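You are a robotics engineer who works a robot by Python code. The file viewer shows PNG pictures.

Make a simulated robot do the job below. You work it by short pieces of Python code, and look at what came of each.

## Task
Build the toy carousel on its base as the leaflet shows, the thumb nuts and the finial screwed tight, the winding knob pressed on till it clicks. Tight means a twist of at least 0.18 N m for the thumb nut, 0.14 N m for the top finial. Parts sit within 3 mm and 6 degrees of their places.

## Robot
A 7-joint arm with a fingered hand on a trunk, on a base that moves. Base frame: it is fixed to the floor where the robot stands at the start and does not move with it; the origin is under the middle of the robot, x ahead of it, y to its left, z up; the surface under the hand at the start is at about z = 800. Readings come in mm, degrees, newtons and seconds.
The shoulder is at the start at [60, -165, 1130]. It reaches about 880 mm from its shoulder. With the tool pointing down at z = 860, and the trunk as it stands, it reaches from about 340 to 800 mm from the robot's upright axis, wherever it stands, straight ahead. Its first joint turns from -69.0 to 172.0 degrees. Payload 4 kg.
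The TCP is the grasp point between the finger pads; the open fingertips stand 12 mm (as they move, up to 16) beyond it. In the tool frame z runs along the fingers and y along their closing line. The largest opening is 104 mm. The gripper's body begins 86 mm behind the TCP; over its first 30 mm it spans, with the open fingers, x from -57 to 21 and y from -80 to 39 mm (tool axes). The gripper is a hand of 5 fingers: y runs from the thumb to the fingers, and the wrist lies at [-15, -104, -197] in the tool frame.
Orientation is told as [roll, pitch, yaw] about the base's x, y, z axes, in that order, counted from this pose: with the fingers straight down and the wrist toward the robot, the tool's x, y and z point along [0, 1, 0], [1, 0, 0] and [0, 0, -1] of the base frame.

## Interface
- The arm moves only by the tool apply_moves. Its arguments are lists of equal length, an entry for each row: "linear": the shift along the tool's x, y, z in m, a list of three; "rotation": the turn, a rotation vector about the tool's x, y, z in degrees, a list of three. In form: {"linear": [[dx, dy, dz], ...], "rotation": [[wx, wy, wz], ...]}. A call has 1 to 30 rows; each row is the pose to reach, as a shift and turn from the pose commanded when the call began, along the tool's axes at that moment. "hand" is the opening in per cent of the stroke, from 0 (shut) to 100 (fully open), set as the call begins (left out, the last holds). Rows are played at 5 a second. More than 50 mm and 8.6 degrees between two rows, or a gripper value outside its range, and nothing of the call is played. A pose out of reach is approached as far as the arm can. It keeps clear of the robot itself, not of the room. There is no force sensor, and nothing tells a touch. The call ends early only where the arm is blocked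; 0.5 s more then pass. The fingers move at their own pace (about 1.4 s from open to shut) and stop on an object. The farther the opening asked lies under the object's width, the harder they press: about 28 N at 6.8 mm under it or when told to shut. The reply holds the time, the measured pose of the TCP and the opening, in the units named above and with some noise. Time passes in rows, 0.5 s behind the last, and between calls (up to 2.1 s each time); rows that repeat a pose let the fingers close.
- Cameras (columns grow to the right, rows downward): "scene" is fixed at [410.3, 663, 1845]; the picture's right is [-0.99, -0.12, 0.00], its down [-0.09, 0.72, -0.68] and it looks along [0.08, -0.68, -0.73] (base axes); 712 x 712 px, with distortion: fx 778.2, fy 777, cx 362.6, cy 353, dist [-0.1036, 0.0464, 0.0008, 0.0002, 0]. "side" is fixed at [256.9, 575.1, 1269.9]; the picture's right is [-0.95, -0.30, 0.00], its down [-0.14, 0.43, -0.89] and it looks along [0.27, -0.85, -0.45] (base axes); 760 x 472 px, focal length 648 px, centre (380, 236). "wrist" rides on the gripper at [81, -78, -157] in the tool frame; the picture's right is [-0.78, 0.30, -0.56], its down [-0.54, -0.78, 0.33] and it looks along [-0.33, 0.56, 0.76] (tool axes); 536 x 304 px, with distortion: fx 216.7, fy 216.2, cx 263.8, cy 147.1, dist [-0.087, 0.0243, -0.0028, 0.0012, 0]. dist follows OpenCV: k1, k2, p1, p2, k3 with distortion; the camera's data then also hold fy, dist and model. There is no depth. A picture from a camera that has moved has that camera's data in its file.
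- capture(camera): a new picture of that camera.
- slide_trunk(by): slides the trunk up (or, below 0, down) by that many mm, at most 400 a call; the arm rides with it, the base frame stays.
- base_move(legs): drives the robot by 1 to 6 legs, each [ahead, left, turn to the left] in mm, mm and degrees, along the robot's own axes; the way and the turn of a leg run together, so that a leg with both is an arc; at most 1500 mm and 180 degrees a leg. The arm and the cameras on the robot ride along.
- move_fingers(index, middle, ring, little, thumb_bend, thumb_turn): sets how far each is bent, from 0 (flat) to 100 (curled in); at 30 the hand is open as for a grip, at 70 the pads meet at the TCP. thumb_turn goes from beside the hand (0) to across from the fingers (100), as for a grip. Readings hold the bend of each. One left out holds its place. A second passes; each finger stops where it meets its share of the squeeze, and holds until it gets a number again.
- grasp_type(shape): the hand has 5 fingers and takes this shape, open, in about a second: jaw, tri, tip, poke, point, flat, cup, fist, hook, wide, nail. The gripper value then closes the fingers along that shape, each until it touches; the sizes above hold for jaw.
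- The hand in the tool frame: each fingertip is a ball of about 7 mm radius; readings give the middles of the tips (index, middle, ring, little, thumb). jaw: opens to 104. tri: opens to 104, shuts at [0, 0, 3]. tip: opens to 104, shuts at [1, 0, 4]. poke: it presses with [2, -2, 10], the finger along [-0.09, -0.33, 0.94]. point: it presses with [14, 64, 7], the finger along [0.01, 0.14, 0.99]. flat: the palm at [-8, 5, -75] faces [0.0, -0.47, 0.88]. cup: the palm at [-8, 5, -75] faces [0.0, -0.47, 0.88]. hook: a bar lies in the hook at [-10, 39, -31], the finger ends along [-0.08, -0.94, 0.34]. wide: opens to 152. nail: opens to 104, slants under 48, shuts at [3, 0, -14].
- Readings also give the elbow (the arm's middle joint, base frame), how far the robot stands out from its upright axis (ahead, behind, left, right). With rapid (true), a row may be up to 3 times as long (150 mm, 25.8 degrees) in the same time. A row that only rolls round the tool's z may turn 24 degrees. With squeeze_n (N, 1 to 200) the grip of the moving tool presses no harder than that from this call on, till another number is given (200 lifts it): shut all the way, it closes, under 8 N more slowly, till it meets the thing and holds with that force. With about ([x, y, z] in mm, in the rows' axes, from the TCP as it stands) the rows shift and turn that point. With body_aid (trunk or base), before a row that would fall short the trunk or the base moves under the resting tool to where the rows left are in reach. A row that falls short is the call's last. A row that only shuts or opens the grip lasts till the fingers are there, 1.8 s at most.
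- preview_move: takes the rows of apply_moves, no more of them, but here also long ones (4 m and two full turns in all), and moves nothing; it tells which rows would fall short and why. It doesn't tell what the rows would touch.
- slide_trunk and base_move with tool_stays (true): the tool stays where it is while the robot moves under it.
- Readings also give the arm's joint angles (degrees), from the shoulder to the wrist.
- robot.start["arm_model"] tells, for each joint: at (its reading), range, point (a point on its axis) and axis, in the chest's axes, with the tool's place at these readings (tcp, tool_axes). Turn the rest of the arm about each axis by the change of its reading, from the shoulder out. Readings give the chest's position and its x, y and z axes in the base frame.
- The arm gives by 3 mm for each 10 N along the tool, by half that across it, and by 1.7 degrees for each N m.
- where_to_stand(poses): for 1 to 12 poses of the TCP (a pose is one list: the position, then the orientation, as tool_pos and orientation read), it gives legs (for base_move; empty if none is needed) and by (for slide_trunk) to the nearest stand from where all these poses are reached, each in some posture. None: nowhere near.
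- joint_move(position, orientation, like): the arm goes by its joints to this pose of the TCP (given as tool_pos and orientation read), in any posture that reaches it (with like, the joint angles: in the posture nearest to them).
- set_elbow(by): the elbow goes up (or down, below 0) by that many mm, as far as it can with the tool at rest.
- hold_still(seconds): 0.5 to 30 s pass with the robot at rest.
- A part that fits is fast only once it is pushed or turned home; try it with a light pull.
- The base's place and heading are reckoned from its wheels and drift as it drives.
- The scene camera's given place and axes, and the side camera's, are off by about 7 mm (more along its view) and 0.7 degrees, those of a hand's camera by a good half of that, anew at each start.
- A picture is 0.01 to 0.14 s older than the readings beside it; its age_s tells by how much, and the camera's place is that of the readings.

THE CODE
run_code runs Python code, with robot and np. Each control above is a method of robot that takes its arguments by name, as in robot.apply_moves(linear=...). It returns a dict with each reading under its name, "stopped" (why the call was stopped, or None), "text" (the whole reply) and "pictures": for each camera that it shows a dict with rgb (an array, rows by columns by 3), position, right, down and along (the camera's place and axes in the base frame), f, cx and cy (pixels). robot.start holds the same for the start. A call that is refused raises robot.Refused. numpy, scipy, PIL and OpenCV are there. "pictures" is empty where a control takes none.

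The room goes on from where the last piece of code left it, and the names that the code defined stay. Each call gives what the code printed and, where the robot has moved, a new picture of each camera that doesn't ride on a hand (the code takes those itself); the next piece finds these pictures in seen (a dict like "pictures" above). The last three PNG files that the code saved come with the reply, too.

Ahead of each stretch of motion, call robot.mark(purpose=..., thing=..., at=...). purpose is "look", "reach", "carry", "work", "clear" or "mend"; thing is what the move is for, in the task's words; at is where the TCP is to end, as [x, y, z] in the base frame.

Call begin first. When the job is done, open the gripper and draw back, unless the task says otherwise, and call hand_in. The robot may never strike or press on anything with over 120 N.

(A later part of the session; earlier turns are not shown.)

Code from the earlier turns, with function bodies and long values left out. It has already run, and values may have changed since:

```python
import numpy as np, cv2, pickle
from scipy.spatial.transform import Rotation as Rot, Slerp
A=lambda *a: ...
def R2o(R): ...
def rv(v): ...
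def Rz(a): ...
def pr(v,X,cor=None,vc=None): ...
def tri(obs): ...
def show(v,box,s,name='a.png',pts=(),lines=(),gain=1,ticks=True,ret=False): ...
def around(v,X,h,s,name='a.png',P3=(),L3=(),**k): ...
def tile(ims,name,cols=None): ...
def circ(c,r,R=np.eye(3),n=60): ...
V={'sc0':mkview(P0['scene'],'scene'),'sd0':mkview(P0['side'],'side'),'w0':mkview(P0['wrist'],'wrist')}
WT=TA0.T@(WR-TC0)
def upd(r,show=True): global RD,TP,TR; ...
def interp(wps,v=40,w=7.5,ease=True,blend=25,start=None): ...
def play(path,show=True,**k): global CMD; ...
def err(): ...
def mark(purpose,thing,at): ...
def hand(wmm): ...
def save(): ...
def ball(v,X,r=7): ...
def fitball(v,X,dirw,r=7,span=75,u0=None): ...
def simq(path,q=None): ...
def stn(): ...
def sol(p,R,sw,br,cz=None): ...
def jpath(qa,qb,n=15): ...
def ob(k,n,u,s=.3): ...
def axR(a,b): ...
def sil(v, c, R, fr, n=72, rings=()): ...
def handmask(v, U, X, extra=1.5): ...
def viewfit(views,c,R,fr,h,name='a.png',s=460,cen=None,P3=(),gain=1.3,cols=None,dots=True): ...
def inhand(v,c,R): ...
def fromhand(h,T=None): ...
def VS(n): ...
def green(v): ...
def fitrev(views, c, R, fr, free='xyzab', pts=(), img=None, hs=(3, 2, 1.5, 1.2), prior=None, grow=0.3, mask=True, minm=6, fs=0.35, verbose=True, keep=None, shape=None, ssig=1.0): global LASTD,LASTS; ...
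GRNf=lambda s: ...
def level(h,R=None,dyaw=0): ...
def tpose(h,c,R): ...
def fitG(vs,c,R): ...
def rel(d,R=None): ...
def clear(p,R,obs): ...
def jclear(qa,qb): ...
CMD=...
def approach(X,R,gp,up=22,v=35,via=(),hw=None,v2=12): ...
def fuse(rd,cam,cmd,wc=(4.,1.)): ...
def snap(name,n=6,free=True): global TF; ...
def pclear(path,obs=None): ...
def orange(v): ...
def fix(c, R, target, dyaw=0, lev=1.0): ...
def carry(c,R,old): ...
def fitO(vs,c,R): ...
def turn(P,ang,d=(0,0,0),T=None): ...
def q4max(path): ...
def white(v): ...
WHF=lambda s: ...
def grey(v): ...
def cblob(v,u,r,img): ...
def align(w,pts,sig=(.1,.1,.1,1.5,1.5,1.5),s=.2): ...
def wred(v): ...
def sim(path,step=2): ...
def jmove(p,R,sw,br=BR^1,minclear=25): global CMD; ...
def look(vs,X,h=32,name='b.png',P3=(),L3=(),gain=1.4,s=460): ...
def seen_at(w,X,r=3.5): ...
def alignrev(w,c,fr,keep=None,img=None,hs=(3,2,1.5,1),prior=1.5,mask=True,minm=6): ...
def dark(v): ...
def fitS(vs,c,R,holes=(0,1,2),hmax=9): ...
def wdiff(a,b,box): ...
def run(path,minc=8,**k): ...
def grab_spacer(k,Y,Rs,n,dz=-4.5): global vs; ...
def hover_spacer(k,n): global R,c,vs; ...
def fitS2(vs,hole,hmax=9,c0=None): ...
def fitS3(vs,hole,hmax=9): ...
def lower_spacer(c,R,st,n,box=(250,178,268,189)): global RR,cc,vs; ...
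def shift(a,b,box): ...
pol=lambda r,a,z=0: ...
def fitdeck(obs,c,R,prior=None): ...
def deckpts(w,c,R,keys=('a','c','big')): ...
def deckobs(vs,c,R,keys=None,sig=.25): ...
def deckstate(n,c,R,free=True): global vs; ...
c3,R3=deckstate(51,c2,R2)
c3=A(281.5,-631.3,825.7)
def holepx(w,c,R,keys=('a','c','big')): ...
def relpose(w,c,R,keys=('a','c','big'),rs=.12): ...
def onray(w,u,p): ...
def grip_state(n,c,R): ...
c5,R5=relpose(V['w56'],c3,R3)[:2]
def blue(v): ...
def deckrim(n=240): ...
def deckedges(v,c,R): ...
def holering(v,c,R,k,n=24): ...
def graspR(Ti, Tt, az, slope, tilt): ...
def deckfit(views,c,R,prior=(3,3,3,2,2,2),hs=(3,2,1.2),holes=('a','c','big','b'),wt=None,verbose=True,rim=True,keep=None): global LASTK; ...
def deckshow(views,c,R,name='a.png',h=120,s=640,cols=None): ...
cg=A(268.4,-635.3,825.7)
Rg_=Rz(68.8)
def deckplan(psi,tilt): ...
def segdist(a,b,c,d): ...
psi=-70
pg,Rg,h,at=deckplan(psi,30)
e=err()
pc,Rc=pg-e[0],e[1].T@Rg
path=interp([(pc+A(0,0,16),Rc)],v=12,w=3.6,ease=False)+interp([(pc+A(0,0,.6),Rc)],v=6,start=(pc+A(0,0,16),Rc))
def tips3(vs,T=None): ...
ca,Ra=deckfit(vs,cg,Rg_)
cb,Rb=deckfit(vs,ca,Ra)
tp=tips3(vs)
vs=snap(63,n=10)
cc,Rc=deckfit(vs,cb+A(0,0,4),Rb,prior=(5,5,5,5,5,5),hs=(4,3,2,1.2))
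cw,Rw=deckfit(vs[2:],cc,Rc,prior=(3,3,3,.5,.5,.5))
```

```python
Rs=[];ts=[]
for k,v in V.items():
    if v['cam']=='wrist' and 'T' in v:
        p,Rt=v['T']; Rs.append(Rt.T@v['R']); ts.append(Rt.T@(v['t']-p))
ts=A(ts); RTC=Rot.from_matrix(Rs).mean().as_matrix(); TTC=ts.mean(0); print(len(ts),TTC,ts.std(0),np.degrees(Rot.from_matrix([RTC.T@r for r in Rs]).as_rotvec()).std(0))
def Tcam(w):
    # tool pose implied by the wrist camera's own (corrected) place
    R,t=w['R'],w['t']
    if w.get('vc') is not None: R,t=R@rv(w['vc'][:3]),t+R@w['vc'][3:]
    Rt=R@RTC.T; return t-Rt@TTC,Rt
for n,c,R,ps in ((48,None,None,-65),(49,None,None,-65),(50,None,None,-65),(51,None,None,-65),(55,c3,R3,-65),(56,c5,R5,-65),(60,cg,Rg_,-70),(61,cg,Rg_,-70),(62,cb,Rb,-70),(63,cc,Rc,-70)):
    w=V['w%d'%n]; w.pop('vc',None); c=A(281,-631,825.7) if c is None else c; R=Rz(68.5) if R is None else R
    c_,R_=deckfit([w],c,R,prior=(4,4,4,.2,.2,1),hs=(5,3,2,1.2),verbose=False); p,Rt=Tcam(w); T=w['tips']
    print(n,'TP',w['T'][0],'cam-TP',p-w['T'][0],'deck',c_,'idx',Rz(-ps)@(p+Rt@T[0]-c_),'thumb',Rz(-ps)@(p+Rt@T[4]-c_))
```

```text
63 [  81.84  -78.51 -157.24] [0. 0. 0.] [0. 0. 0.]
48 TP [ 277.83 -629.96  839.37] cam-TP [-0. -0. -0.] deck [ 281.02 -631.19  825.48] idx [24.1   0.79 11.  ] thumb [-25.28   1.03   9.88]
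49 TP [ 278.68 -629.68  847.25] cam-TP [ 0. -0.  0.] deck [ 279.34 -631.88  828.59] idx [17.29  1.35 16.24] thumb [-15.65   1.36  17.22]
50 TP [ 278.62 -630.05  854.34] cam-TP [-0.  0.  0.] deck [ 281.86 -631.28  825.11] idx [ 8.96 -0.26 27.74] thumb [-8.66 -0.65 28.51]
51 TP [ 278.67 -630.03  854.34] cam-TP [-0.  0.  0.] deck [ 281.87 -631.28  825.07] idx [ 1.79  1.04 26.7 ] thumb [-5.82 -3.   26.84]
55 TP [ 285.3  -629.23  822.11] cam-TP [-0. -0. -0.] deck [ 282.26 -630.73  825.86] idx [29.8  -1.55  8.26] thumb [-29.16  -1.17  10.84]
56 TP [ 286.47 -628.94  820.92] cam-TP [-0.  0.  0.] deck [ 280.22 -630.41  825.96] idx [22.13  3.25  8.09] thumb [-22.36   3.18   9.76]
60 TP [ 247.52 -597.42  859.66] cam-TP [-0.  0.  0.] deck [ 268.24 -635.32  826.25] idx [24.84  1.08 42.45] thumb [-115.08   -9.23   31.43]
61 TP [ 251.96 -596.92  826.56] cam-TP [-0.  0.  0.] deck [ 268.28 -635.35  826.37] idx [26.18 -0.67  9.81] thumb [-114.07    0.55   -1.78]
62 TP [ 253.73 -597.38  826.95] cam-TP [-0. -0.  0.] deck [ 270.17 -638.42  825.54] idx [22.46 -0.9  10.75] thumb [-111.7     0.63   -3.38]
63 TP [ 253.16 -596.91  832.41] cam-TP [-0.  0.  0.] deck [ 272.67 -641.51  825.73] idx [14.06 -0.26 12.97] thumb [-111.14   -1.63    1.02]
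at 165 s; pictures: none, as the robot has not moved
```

```python
cg=A(272.8,-641.5,825.6); Rg_=Rz(70.15)
Ti,Tt=A(.4,22.5,4.2),A(.9,-22.5,3.0)
def deckplan(psi,tilt):
    Rg=graspR(Ti,Tt,psi,0,tilt); pg=cg+A(0,0,7.3)-Rg@(Ti+Tt)/2
    h=(Rg.T@(cg-pg),Rg.T@Rg_)
    def at(c,yaw): Rt=Rz(yaw)@h[1].T; return (A(c)-Rt@h[0],Rt)
    return pg,Rg,h,at
for psi in (-40,-25,-10,5,20):
    pg,Rg,h,at=deckplan(psi,-60); print('psi',psi,pg,R2o(Rg),'cam',pg+Rg@TTC,'wrist',pg+Rg@WT)
    W=[(CMD[0]+A(0,0,35),CMD[1]),(pg+A(0,0,40),Rg),(pg,Rg),at(cg+A(0,0,40),70),at((305,-560,990),100),at((389.4,-350.2,990),160),at((389.4,-350.2,833),160)]
    for k in (3,5,6,7): sim(interp(W[:k]))
```

```text
psi -40 [ 274.53 -639.3   835.26] [-60.01  -0.21 -38.36] cam [ 322.85 -451.7   842.68] wrist [ 293.69 -446.12  946.5 ]
end q [ 137  147 -145  101  160   62 -160] min margins [ 6  0  1 35  0 46 12] elbow-axle 366 elbow end [   8.36 -321.43 1035.89] err 56.3 {'leaf': 150, 'axle': 81, 'horse': 266}
end q [  70  132 -117  134  162   56 -129] min margins [10  3  0 10  0 48 12] elbow-axle 376 elbow end [ -20.29 -389.68 1316.13] err 64.8 {'leaf': 155, 'axle': 80, 'horse': 254}
end q [  81  144 -127  143   83    7  -94] min margins [ 9  3  1  1  0 47 13] elbow-axle 374 elbow end [ -79.43 -338.99 1277.9 ] err 63.3 {'leaf': 153, 'axle': 12, 'horse': 184}
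end q [  55   94 -142  121   99   64 -103] min margins [ 9  1  0  1  1 48 10] elbow-axle 367 elbow end [ 168.29 -465.36 1242.85] err 62.5 {'leaf': 153, 'axle': -11, 'horse': 129}
psi -25 [ 273.9  -638.93  835.26] [-60.01  -0.21 -23.36] cam [ 272.02 -445.21  842.68] wrist [ 242.41 -447.37  946.5 ]
end q [  71  100 -144  102  163   68  -92] min margins [68  8  3 34  0 47 54] elbow-axle 393 elbow end [ 134.81 -462.22 1250.46] err 4.9 {'leaf': 156, 'axle': 113, 'horse': 285}
end q [  61  136 -117  130  138   39 -112] min margins [59  8  3 14  1 48 50] elbow-axle 404 elbow end [ -24.75 -373.86 1353.74] err 5.8 {'leaf': 158, 'axle': 113, 'horse': 283}
end q [  53  132 -114  135   52   31  -61] min margins [62  1  0  9  0 47 56] elbow-axle 397 elbow end [  10.5  -391.84 1372.73] err 5.5 {'leaf': 156, 'axle': 12, 'horse': 192}
end q [  59   99 -141  114   76   52  -89] min margins [65  2  2  9  0 47 54] elbow-axle 394 elbow end [ 141.05 -463.   1258.86] err 26.0 {'leaf': 156, 'axle': -11, 'horse': 140}
psi -10 [ 273.2  -638.74  835.26] [-60.01  -0.21  -8.36] cam [ 221.24 -452.1   842.68] wrist [ 193.2  -461.85  946.5 ]
end q [  44   98 -127  100  146   66  -80] min margins [77  8 12 36 18 49 90] elbow-axle 392 elbow end [ 154.23 -464.26 1264.75] err 0.0 {'leaf': 159, 'axle': 140, 'horse': 305}
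end q [  37  131 -113  123  104   48  -75] min margins [77  8 12 21 18 51 86] elbow-axle 413 elbow end [  50.54 -393.79 1412.71] err 0.0 {'leaf': 163, 'axle': 140, 'horse': 305}
end q [ 23 125 -96 126  48  51 -59] min margins [77  8 12 18 18 50 86] elbow-axle 412 elbow end [ 112.23 -414.63 1416.05] err 0.0 {'leaf': 163, 'axle': 12, 'horse': 194}
end q [  27   97 -110  107   58   55  -76] min margins [77  8 12 18 18 51 86] elbow-axle 388 elbow end [ 166.78 -464.92 1269.67] err 0.0 {'leaf': 163, 'axle': -11, 'horse': 151}
psi 5 [ 272.47 -638.73  835.26] [-60.01  -0.21   6.64] cam [ 173.98 -471.9   842.68] wrist [ 149.41 -488.57  946.5 ]
end q [  55  100 -142   95  125   64  -72] min margins [77  8  3 40 26 51 94] elbow-axle 403 elbow end [ 135.42 -462.01 1265.72] err 0.0 {'leaf': 163, 'axle': 163, 'horse': 324}
end q [  44  132 -116  114   73   46  -56] min margins [77  8  2 30 26 60 93] elbow-axle 442 elbow end [  27.14 -388.23 1400.25] err 0.0 {'leaf': 168, 'axle': 162, 'horse': 324}
end q [ 25 123 -92 117  28  57 -46] min margins [77  8  2 27 26 58 93] elbow-axle 441 elbow end [ 111.57 -422.08 1401.88] err 0.0 {'leaf': 168, 'axle': 12, 'horse': 195}
end q [  28   97 -106   99   36   57  -62] min margins [77  8  2 27 26 58 93] elbow-axle 385 elbow end [ 168.99 -465.14 1267.31] err 0.0 {'leaf': 168, 'axle': -11, 'horse': 161}
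psi 20 [ 271.76 -638.91  835.26] [-60.01  -0.21  21.64] cam [ 133.45 -503.26  842.68] wrist [ 114.04 -525.72  946.5 ]
end q [ 102  134 -147   87   56   27  -53] min margins [ 68   3   0  44  26  88 119] elbow-axle 477 elbow end [ -36.   -376.89 1187.63] err 0.0 {'leaf': 170, 'axle': 182, 'horse': 342}
end q [  57  134 -118  103   39   48  -33] min margins [ 70   3   4  41  26  67 120] elbow-axle 489 elbow end [  -8.42 -382.2  1364.65] err 0.0 {'leaf': 175, 'axle': 174, 'horse': 342}
end q [ 40 119 -94 109   4  65 -29] min margins [ 70   3   4  35  26  50 120] elbow-axle 489 elbow end [  87.86 -432.89 1361.31] err 0.0 {'leaf': 175, 'axle': 12, 'horse': 197}
end q [  42   95 -113   90   16   63  -50] min margins [ 70   3   4  36  26  50 120] elbow-axle 375 elbow end [ 170.37 -465.55 1254.51] err 0.0 {'leaf': 175, 'axle': -12, 'horse': 164}
at 165 s; pictures: none, as the robot has not moved
```

```python
psi=-8; pg,Rg,h,at=deckplan(psi,-60)
mark('mend','deck',pg)
play(interp([(CMD[0]+A(0,0,32),CMD[1])],v=16),squeeze_n=12)
upd(robot.grasp_type(shape='tip'))
path=interp([(pg+A(0,0,42),Rg),(pg+A(0,0,18),Rg)],v=14,w=7.5); print(len(path))
print('min cam z',min((p+R@TTC)[2] for p,R in path))
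run(path,hand=hand(47))
vs=snap(64,n=10); ca,Ra=deckfit(vs[:2],cg,Rg_); print(RD['fingertips'],RD['bend'],vs[2]['T'][0]-CMD[0])
show(vs[2],(0,0,536,304),2.6,'a.png',gain=1.4,lines=[pr(vs[2],circ(cg,104)),pr(vs[2],circ(cg+A(0,0,8.4),17))])
look(vs[:2],cg+A(-10,50,25),h=150,name='b.png',s=760)
```

```text
t 166.1 pos [ 252.8 -597.5  864.4] ori [ 30.5  -3.8 -72.7] err [-0.55 -0.33 -0.16] [0.01 0.01 0.24] w 96.9 cz 1250.7 q [  90  140 -133   99  137    3  -12] 
t 167.0 pos [ 252.7 -597.7  864.2] ori [ 30.5  -3.8 -72.7] err [-0.65 -0.53 -0.36] [0.01 0.01 0.24] w 102.8 cz 1250.8 q [  90  140 -133   99  137    3  -12] 
17
min cam z 860.6823718585208
end q [  45  102 -127  103  143   64  -82] min margins [82  9 14 36 20 51 88] elbow-axle 415 elbow end [ 135.58 -462.42 1280.98] err 0.0 {'leaf': 163, 'axle': 143, 'horse': 308}
t 170.9 pos [ 274.8 -638.5  853.3] ori [-60.1  -0.2  -6.2] err [1.7  0.22 0.04] [-0.09  0.02  0.16] w 47.6 cz 1251.0 q [  46  103 -128  104  142   65  -82] 
deck [ 274.14 -644.26  825.66] tilt [-0.05  0.19] yaw 70.77 sd [0.21 0.88 0.53 0.21 0.16 0.3 ] g [-0.18 -0.04 -0.03 -0.2 ] [('si', 'rim', 114, 0.05), ('si', 'a', 8, 0.06), ('si', 'big', 28, 0.09), ('sc', 'rim', 76, 0.06), ('sc', 'a', 16, 0.37), ('sc', 'c', 16, 0.26), ('sc', 'big', 32, 0.23)]
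[[-0.1, 31.6, 3.0], [-9.3, -4.4, -46.9], [-25.1, -7.6, -55.3], [-36.2, -7.7, -61.9], [0.5, -31.5, 3.4]] [51.0, 93.0, 95.0, 96.0, 52.0, 100.0] [0.88 0.03 0.13]
at 171 s; pictures: scene, side, a.png, b.png
```

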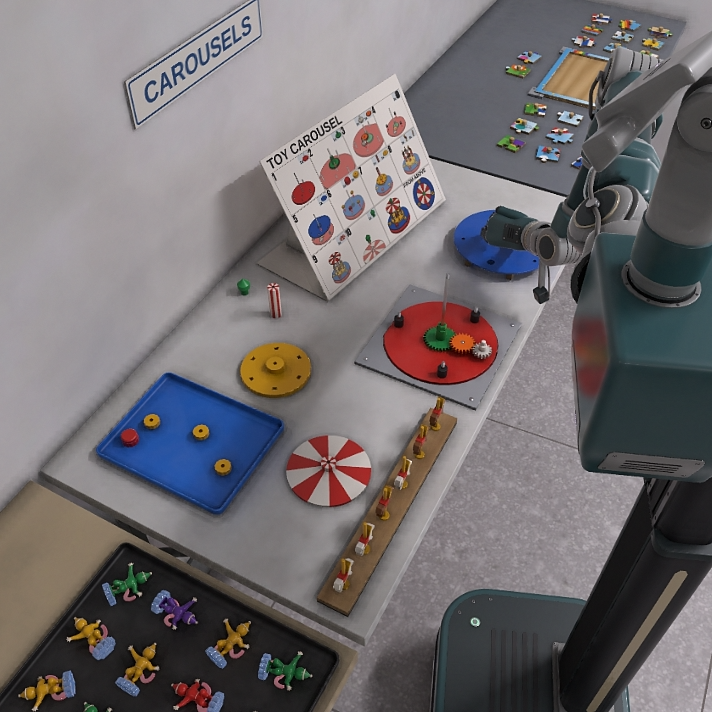

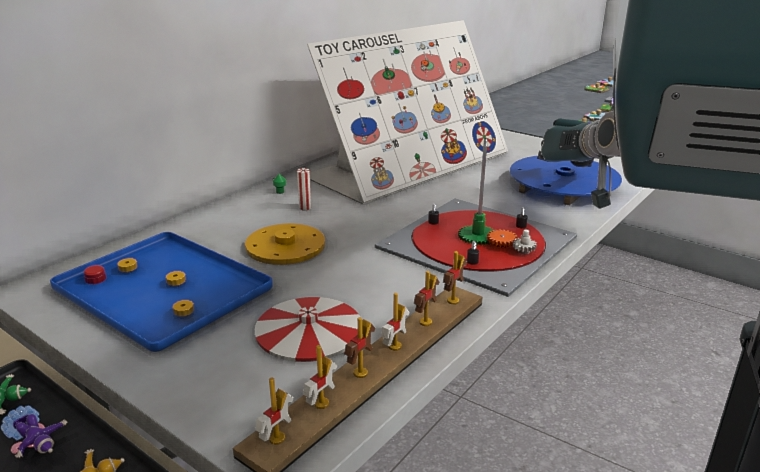

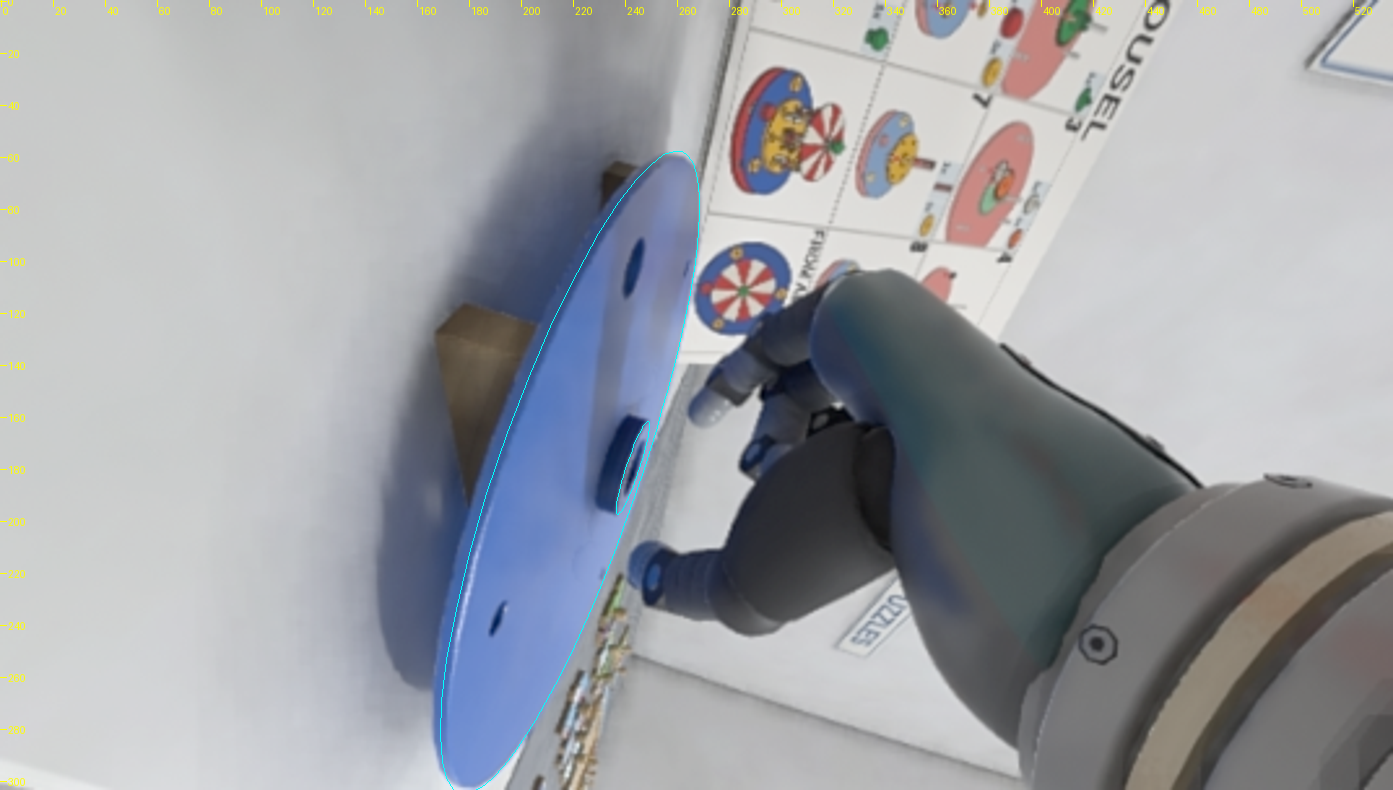

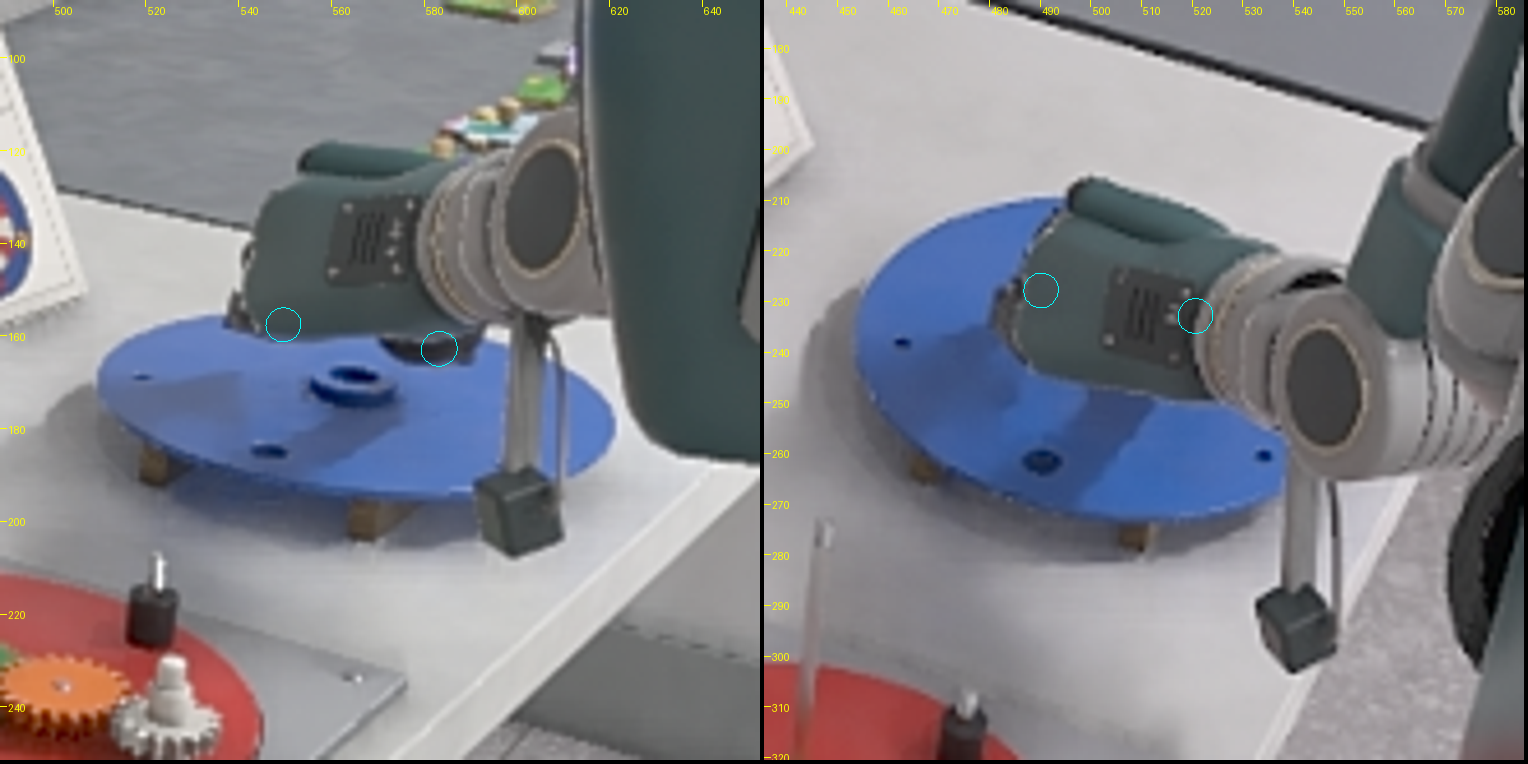

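```python
vs=VS(64); w=vs[2]
cb,Rb=deckfit(vs,ca,Ra,holes=('a','c','big'),prior=(3,3,3,.5,.5,1))
p,Rt=w['T']; T=w['tips']
L=[circ(cb+A(0,0,8.4),17),circ(cb,17),ball(w,p+Rt@T[0],7),ball(w,p+Rt@T[4],7)]
tile([show(w,(220,140,300,240),9,ret=True,gain=1.8),show(w,(220,140,300,240),9,ret=True,gain=1.8,lines=[pr(w,l) for l in L])],'a.png')
deckshow(vs,cb,Rb,'b.png',s=560,h=125)
for t in (T[0],T[4]): print(Rz(-psi)@(p+Rt@t-cb))
```

```text
deck [ 274.09 -644.2   826.06] tilt [0.13 0.15] yaw 70.82 sd [0.16 0.4  0.21 0.11 0.07 0.22] g [-0.22 -0.15 -0.02 -0.24 -0.01  0.11] [('si', 'rim', 115, 0.14), ('si', 'a', 8, 0.09), ('si', 'big', 27, 0.21), ('sc', 'rim', 76, 0.05), ('sc', 'a', 16, 0.38), ('sc', 'c', 16, 0.18), ('sc', 'big', 32, 0.22), ('wr', 'rim', 187, 0.17), ('wr', 'a', 8, 0.85), ('wr', 'c', 16, 0.27), ('wr', 'big', 7, 0.52)]
[30.79  3.69 26.05]
[-32.28   1.84  25.08]
at 171 s; pictures: a.png, b.png
```

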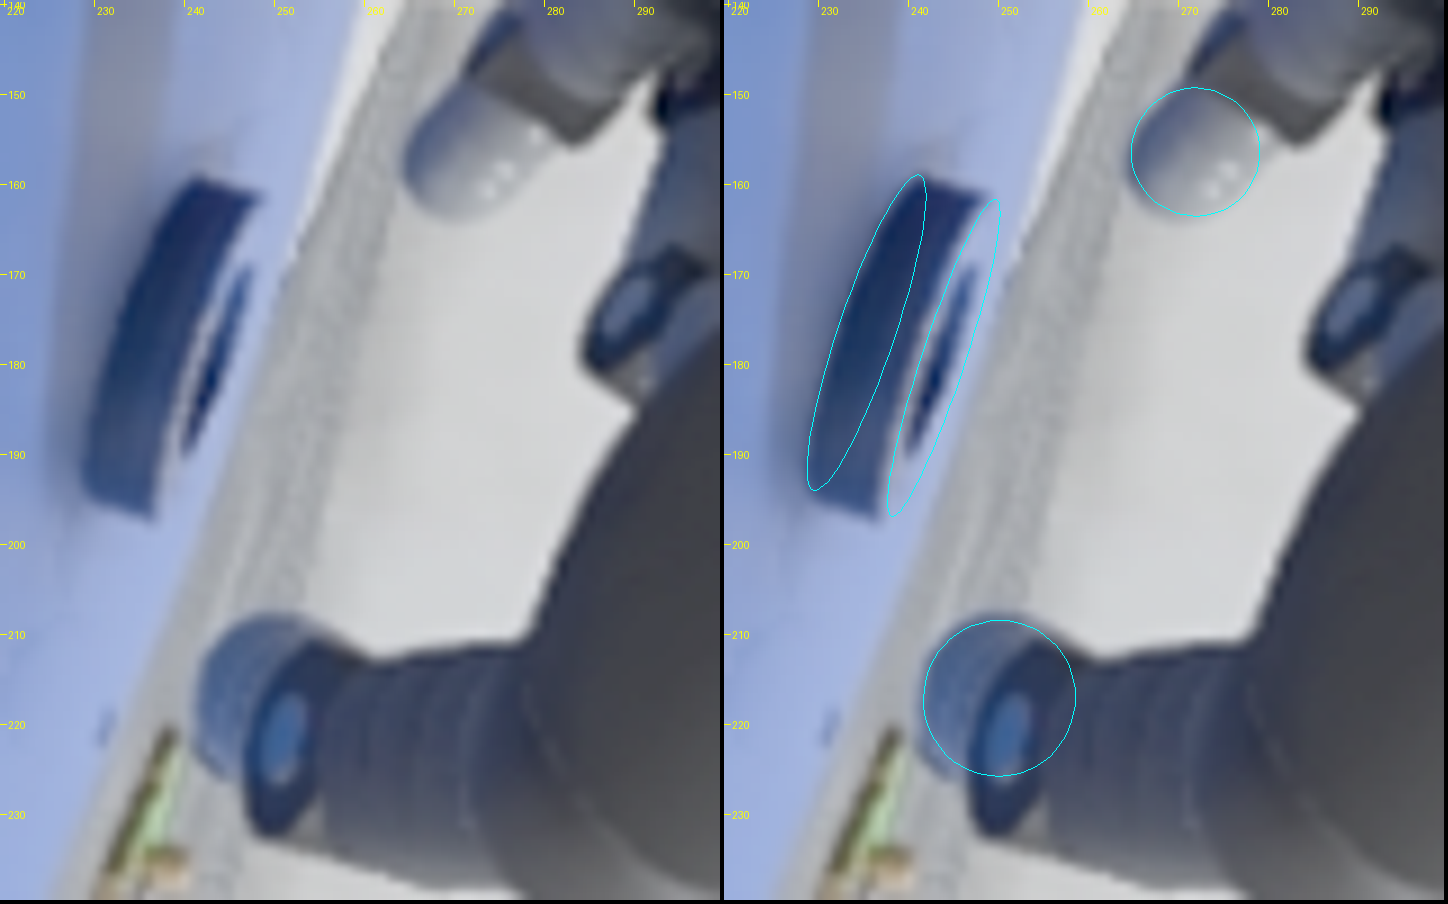

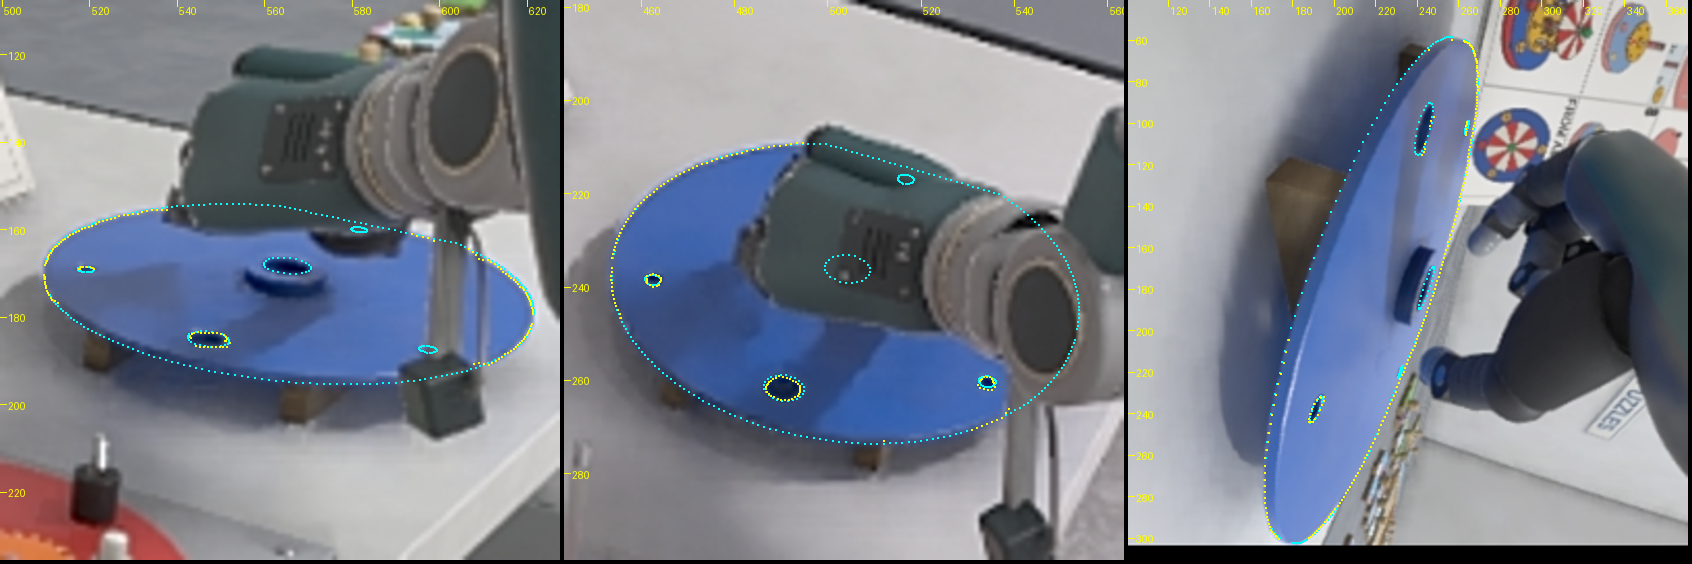

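```python
def wballs(w,c,psi,rs=(7.3,7.5)):
    p,Rt=w['T']; T=w['tips']; out=[]
    for i,r,dw in ((0,rs[0],A(.5,-.7,.5)),(4,rs[1],A(.45,.8,.4))):
        u,e=fitball(w,p+Rt@T[i],Rt@dw,r=r,span=65); X=onray(w,u,p+Rt@T[i]); out.append(X); print('  ball',u,round(e,2),Rt.T@(X-p),'rel',Rz(-psi)@(X-c))
    return out
cg=cb.copy(); Rg_=Rz(70.8); B=wballs(w,cg,psi)
pg,Rg,h,at=deckplan(psi,-60); p,Rt=w['T']; e=(p-CMD[0],Rt@CMD[1].T); print(e[0],np.degrees(Rot.from_matrix(e[1]).as_rotvec()))
pc=pg-e[0]+A(0,0,-.3)
path=interp([(pc+A(0,0,9),CMD[1])],v=9,ease=False)+interp([(pc,CMD[1])],v=5,start=(pc+A(0,0,9),CMD[1])); play(path)
vs=snap(65,n=10); w=vs[2]; cb,Rb=deckfit(vs,cg,Rg_,holes=('a','c','big'),prior=(3,3,3,.5,.5,1)); print(w['T'][0]-CMD[0]); B=wballs(w,cb,psi)
L=[circ(cb+A(0,0,8),17),circ(cb,17),ball(w,B[0],7.3),ball(w,B[1],7.5)]
tile([show(w,(225,140,305,240),9,ret=True,gain=1.8),show(w,(225,140,305,240),9,ret=True,gain=1.8,lines=[pr(w,l) for l in L])],'a.png')
```

```text
ball [271.62 157.3 ] 0.15 [-0.36 30.81  3.42] rel [30.01  3.18 26.06]
  ball [250.49 216.7 ] 0.07 [  0.36 -31.17   3.23] rel [-31.95   1.93  25.29]
[0.88 0.03 0.13] [-0.08 -0.01 -0.01]
t 172.7 pos [ 274.2 -640.5  835.7] ori [-60.    0.   -6.4] err [0.69 0.95 0.41] [ 0.04  0.21 -0.04] w 47.3 cz 1250.6 q [  42   98 -127  100  143   67  -78] 
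deck [ 274.04 -642.53  827.04] tilt [0.12 0.11] yaw 70.98 sd [0.21 0.54 0.22 0.14 0.1  0.33] g [-0.3  -0.37  0.13 -0.33 -0.26  0.31] [('si', 'rim', 115, 0.25), ('si', 'a', 8, 0.29), ('si', 'big', 26, 0.23), ('sc', 'rim', 120, 0.19), ('sc', 'a', 16, 0.47), ('sc', 'big', 32, 0.18), ('wr', 'rim', 70, 0.18), ('wr', 'a', 7, 0.85), ('wr', 'c', 7, 0.79)]
[0.23 0.1  0.23]
  ball [271.79 157.38] 0.18 [-0.52 30.79  3.35] rel [30.4  -1.16  7.33]
  ball [251.74 217.08] 0.15 [ -0.59 -31.12   2.72] rel [-31.49  -2.4    7.55]
at 173 s; pictures: scene, side, a.png
```

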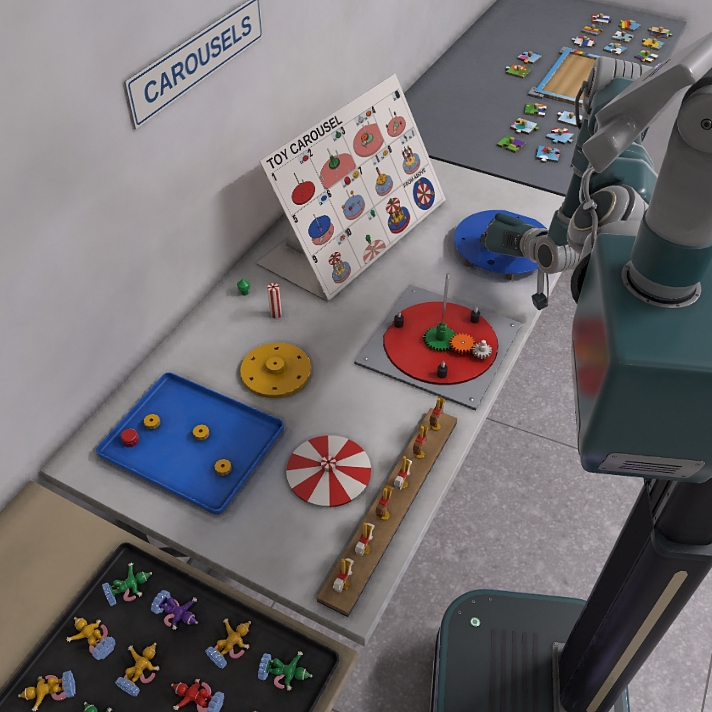

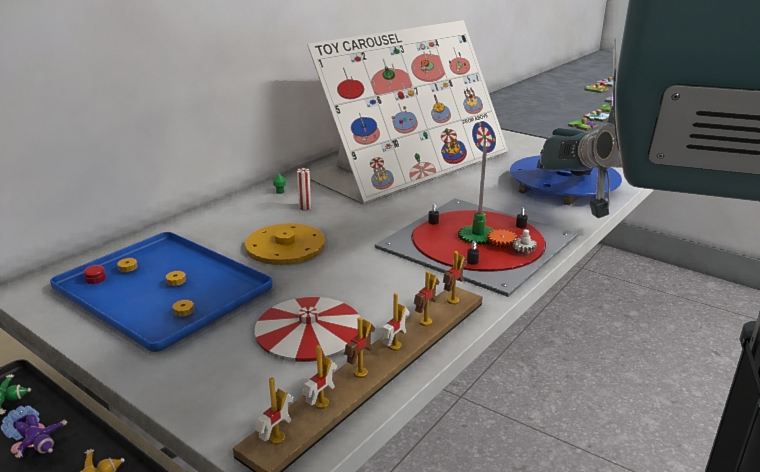

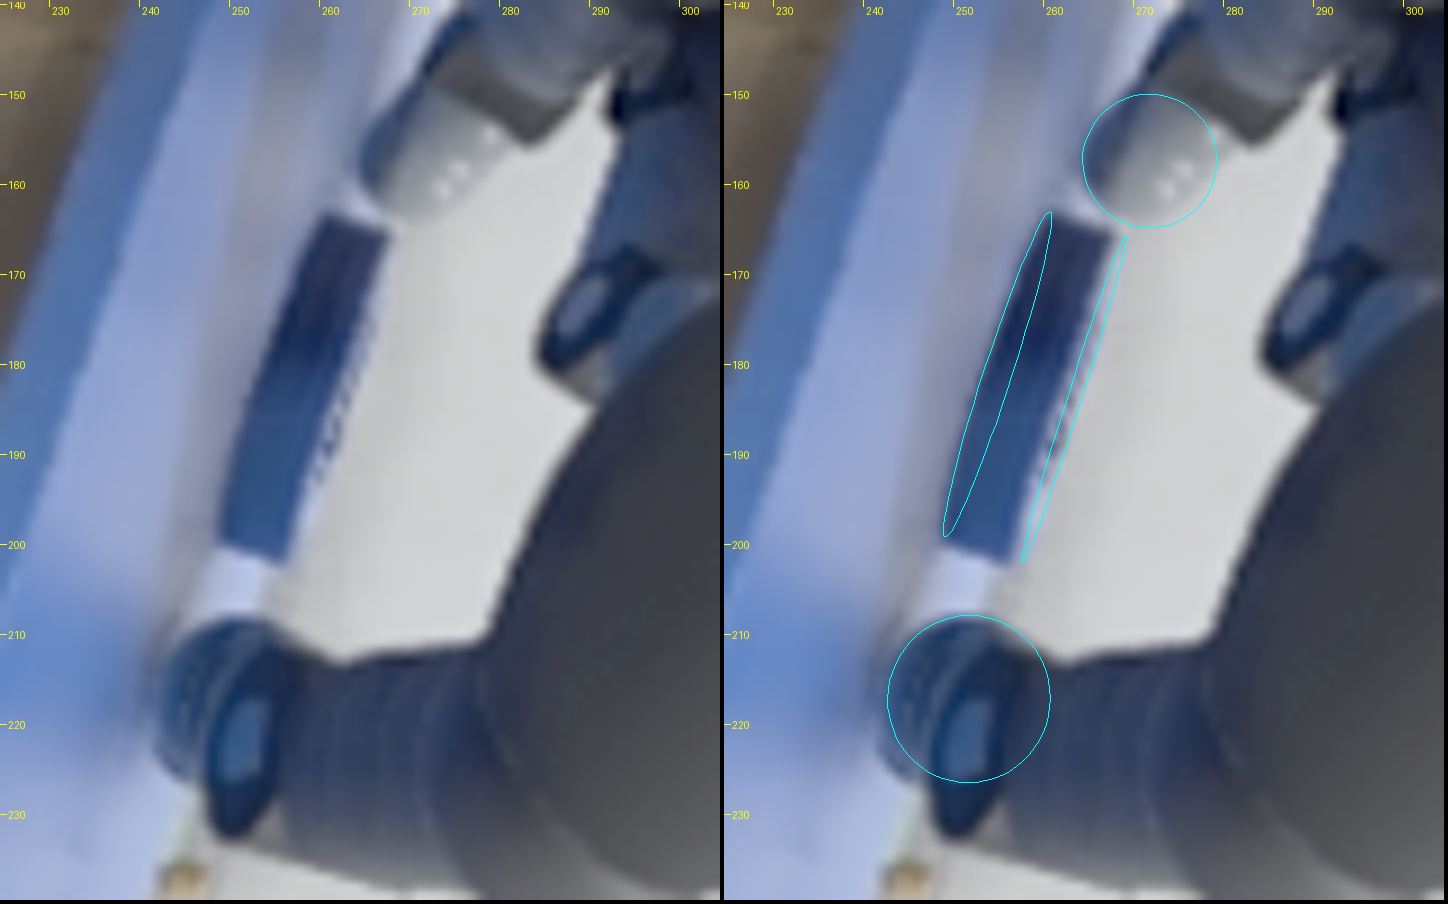

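```python
axp=Rz(psi)@A(0,1,0)
Rn=rv(axp*.7)@CMD[1]; print((Rn@Ti)[2]-(Rn@Tt)[2],(CMD[1]@Ti)[2]-(CMD[1]@Tt)[2])
pn=CMD[0]+Rz(psi)@A(.4,.6,-1.0)
play([(pn,Rn)])
play([(pn,Rn)]*5,hand=0,squeeze_n=12); print(RD['fingertips'],RD['bend'])
vs=snap(66,n=10); w=vs[2]; cb,Rb=deckfit(vs,cg,Rg_,holes=('a','c','big'),prior=(3,3,3,.5,.5,1)); print(w['T'][0]-CMD[0]); B=wballs(w,cb,psi)
L=[circ(cb+A(0,0,8),17),circ(cb,17),ball(w,B[0],7.3),ball(w,B[1],7.5)]
tile([show(w,(225,140,305,240),9,ret=True,gain=1.8),show(w,(225,140,305,240),9,ret=True,gain=1.8,lines=[pr(w,l) for l in L])],'a.png')
```

```text
-0.549994397868713 2.220446049250313e-15
t 173.4 pos [ 274.2 -640.4  835.3] ori [-60.1   0.3  -6.4] err [0.21 0.51 1.01] [-0.13 -0.17 -0.04] w 47.3 cz 1250.6 q [  42   98 -127  100  144   66  -79] 
t 174.9 pos [ 273.1 -640.6  834.6] ori [-60.1   0.3  -6.4] err [-0.89  0.31  0.31] [-0.13 -0.17 -0.04] w 29.7 cz 1250.6 q [  42   98 -127  100  144   66  -79] 
[[-0.5, 22.1, 3.7], [-8.6, -4.0, -50.0], [-25.0, -6.6, -57.5], [-35.9, -7.1, -64.1], [-0.7, -21.3, 2.7]] [58.0, 95.0, 96.0, 98.0, 59.0, 100.0]
deck [ 273.84 -643.05  826.55] tilt [0.19 0.1 ] yaw 70.97 sd [0.21 0.53 0.21 0.14 0.09 0.33] g [-0.22 -0.3   0.11 -0.28 -0.15  0.02] [('si', 'rim', 115, 0.16), ('si', 'a', 8, 0.1), ('si', 'big', 25, 0.41), ('sc', 'rim', 120, 0.19), ('sc', 'a', 16, 0.18), ('sc', 'big', 32, 0.18), ('wr', 'rim', 76, 0.17), ('wr', 'a', 7, 0.47), ('wr', 'c', 5, 0.95)]
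[-0.33  0.09  0.32]
  ball [270.91 163.74] 0.54 [-1.37 23.39  2.41] rel [22.97  0.06  7.92]
  ball [256.29 207.06] 0.19 [ -1.45 -21.67   2.44] rel [-22.07  -1.27   8.23]
at 175 s; pictures: scene, side, a.png
```

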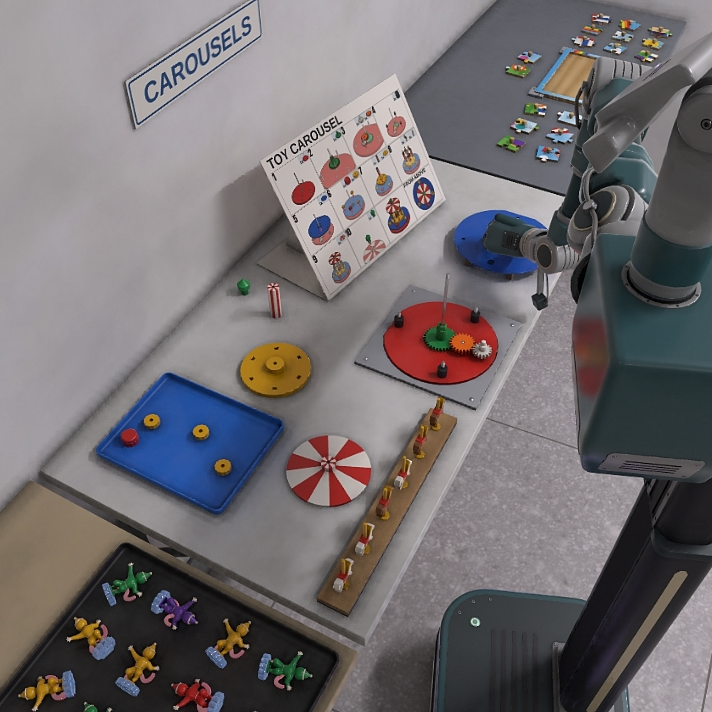

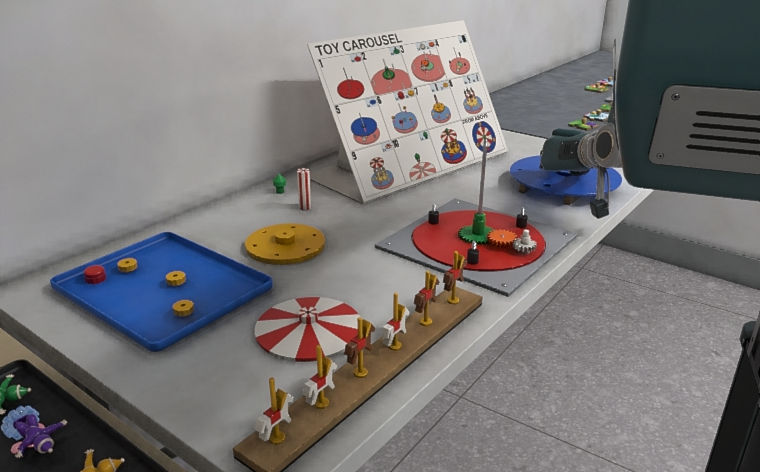

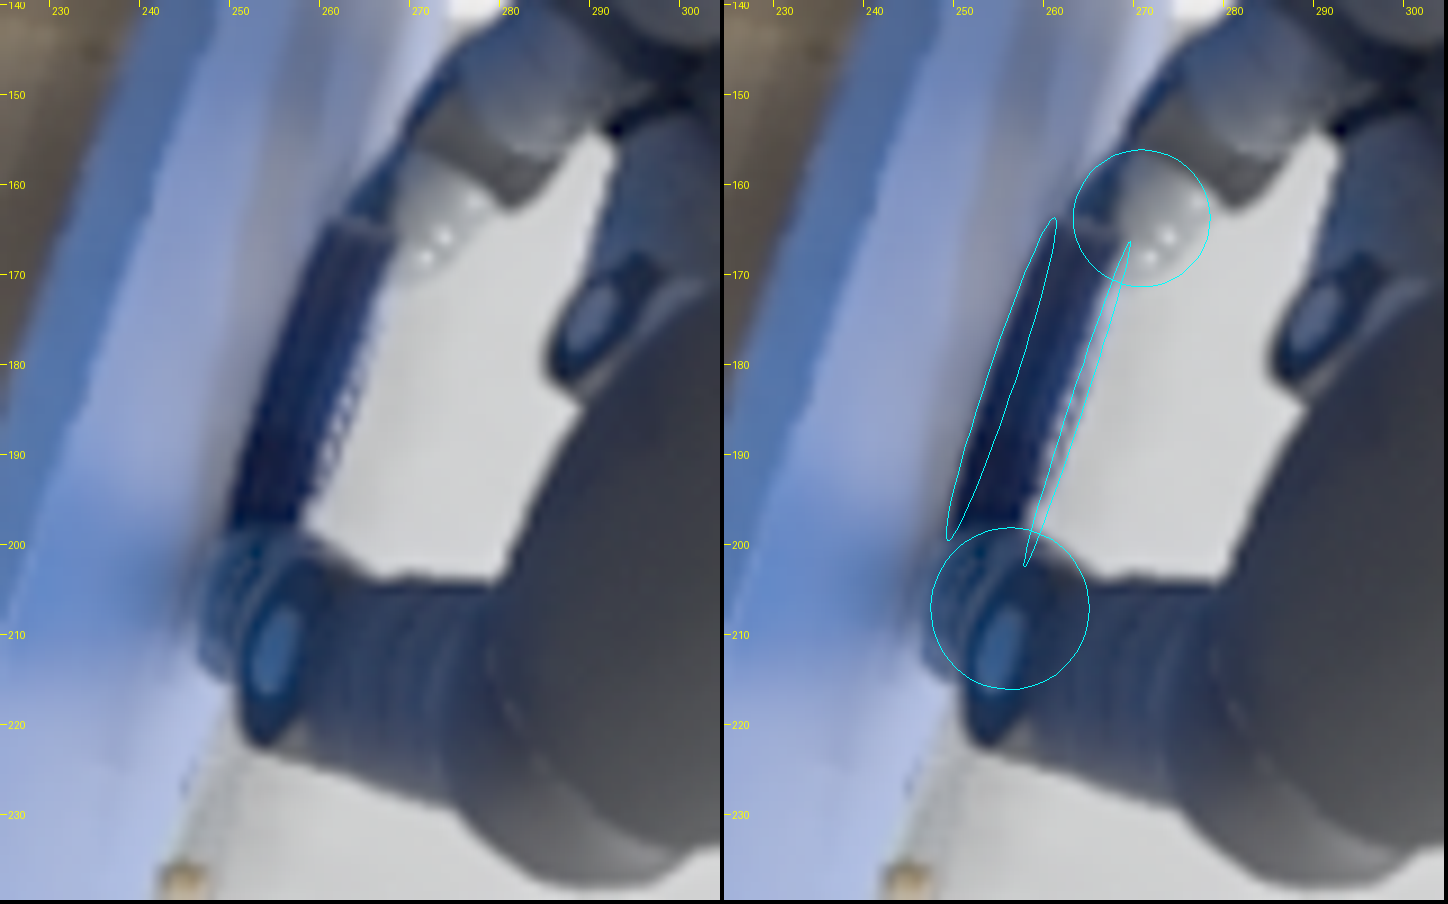

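```python
play([(CMD[0]+A(0,0,1.5),CMD[1]),(CMD[0]+A(0,0,4),CMD[1]),(CMD[0]+A(0,0,7),CMD[1])]); print(RD['fingertips'],RD['bend'])
vs=snap(67,n=10); w=vs[2]; cc,Rc=deckfit(vs,cb+A(0,0,5),Rb,holes=('a','c','big'),prior=(5,5,5,5,5,5),hs=(5,3,2,1.2)); print(w['T'][0]-CMD[0]); B=wballs(w,cc,psi)
tile([show(V[k],(225,140,305,240),9,ret=True,gain=1.8) for k in ('w66','w67')],'a.png')
deckshow(vs,cc,Rc,'b.png',s=560,h=125)
```

```text
t 175.8 pos [ 272.  -641.9  841.5] ori [-60.1   0.4  -6.4] err [-1.99 -0.99  0.21] [-0.12 -0.07 -0.04] w 26.1 cz 1250.6 q [  42  100 -126  101  143   66  -80] 
[[0.8, 22.1, 5.1], [-9.3, -3.8, -57.8], [-24.8, -5.8, -64.4], [-36.7, -6.0, -69.8], [0.9, -22.7, 3.3]] [58.0, 100.0, 100.0, 100.0, 59.0, 100.0]
deck [ 272.6  -641.08  832.57] tilt [-0.4  -0.39] yaw 68.34 sd [0.25 0.66 0.26 0.16 0.11 0.37] g [-0.26 -0.7   0.35 -0.35 -0.5   0.11] [('si', 'rim', 112, 0.19), ('si', 'a', 8, 0.14), ('si', 'big', 16, 0.87), ('sc', 'rim', 120, 0.17), ('sc', 'a', 16, 0.38), ('sc', 'big', 32, 0.21), ('wr', 'rim', 76, 0.38), ('wr', 'c', 5, 0.74)]
[-0.68 -0.33  0.12]
  ball [266.25 163.75] 0.24 [ 1.85 22.4   5.43] rel [23.19 -3.2   4.36]
  ball [251.3 204.9] 0.53 [  2.97 -21.57   3.9 ] rel [-20.82  -2.56   4.48]
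at 176 s; pictures: scene, side, a.png, b.png
```

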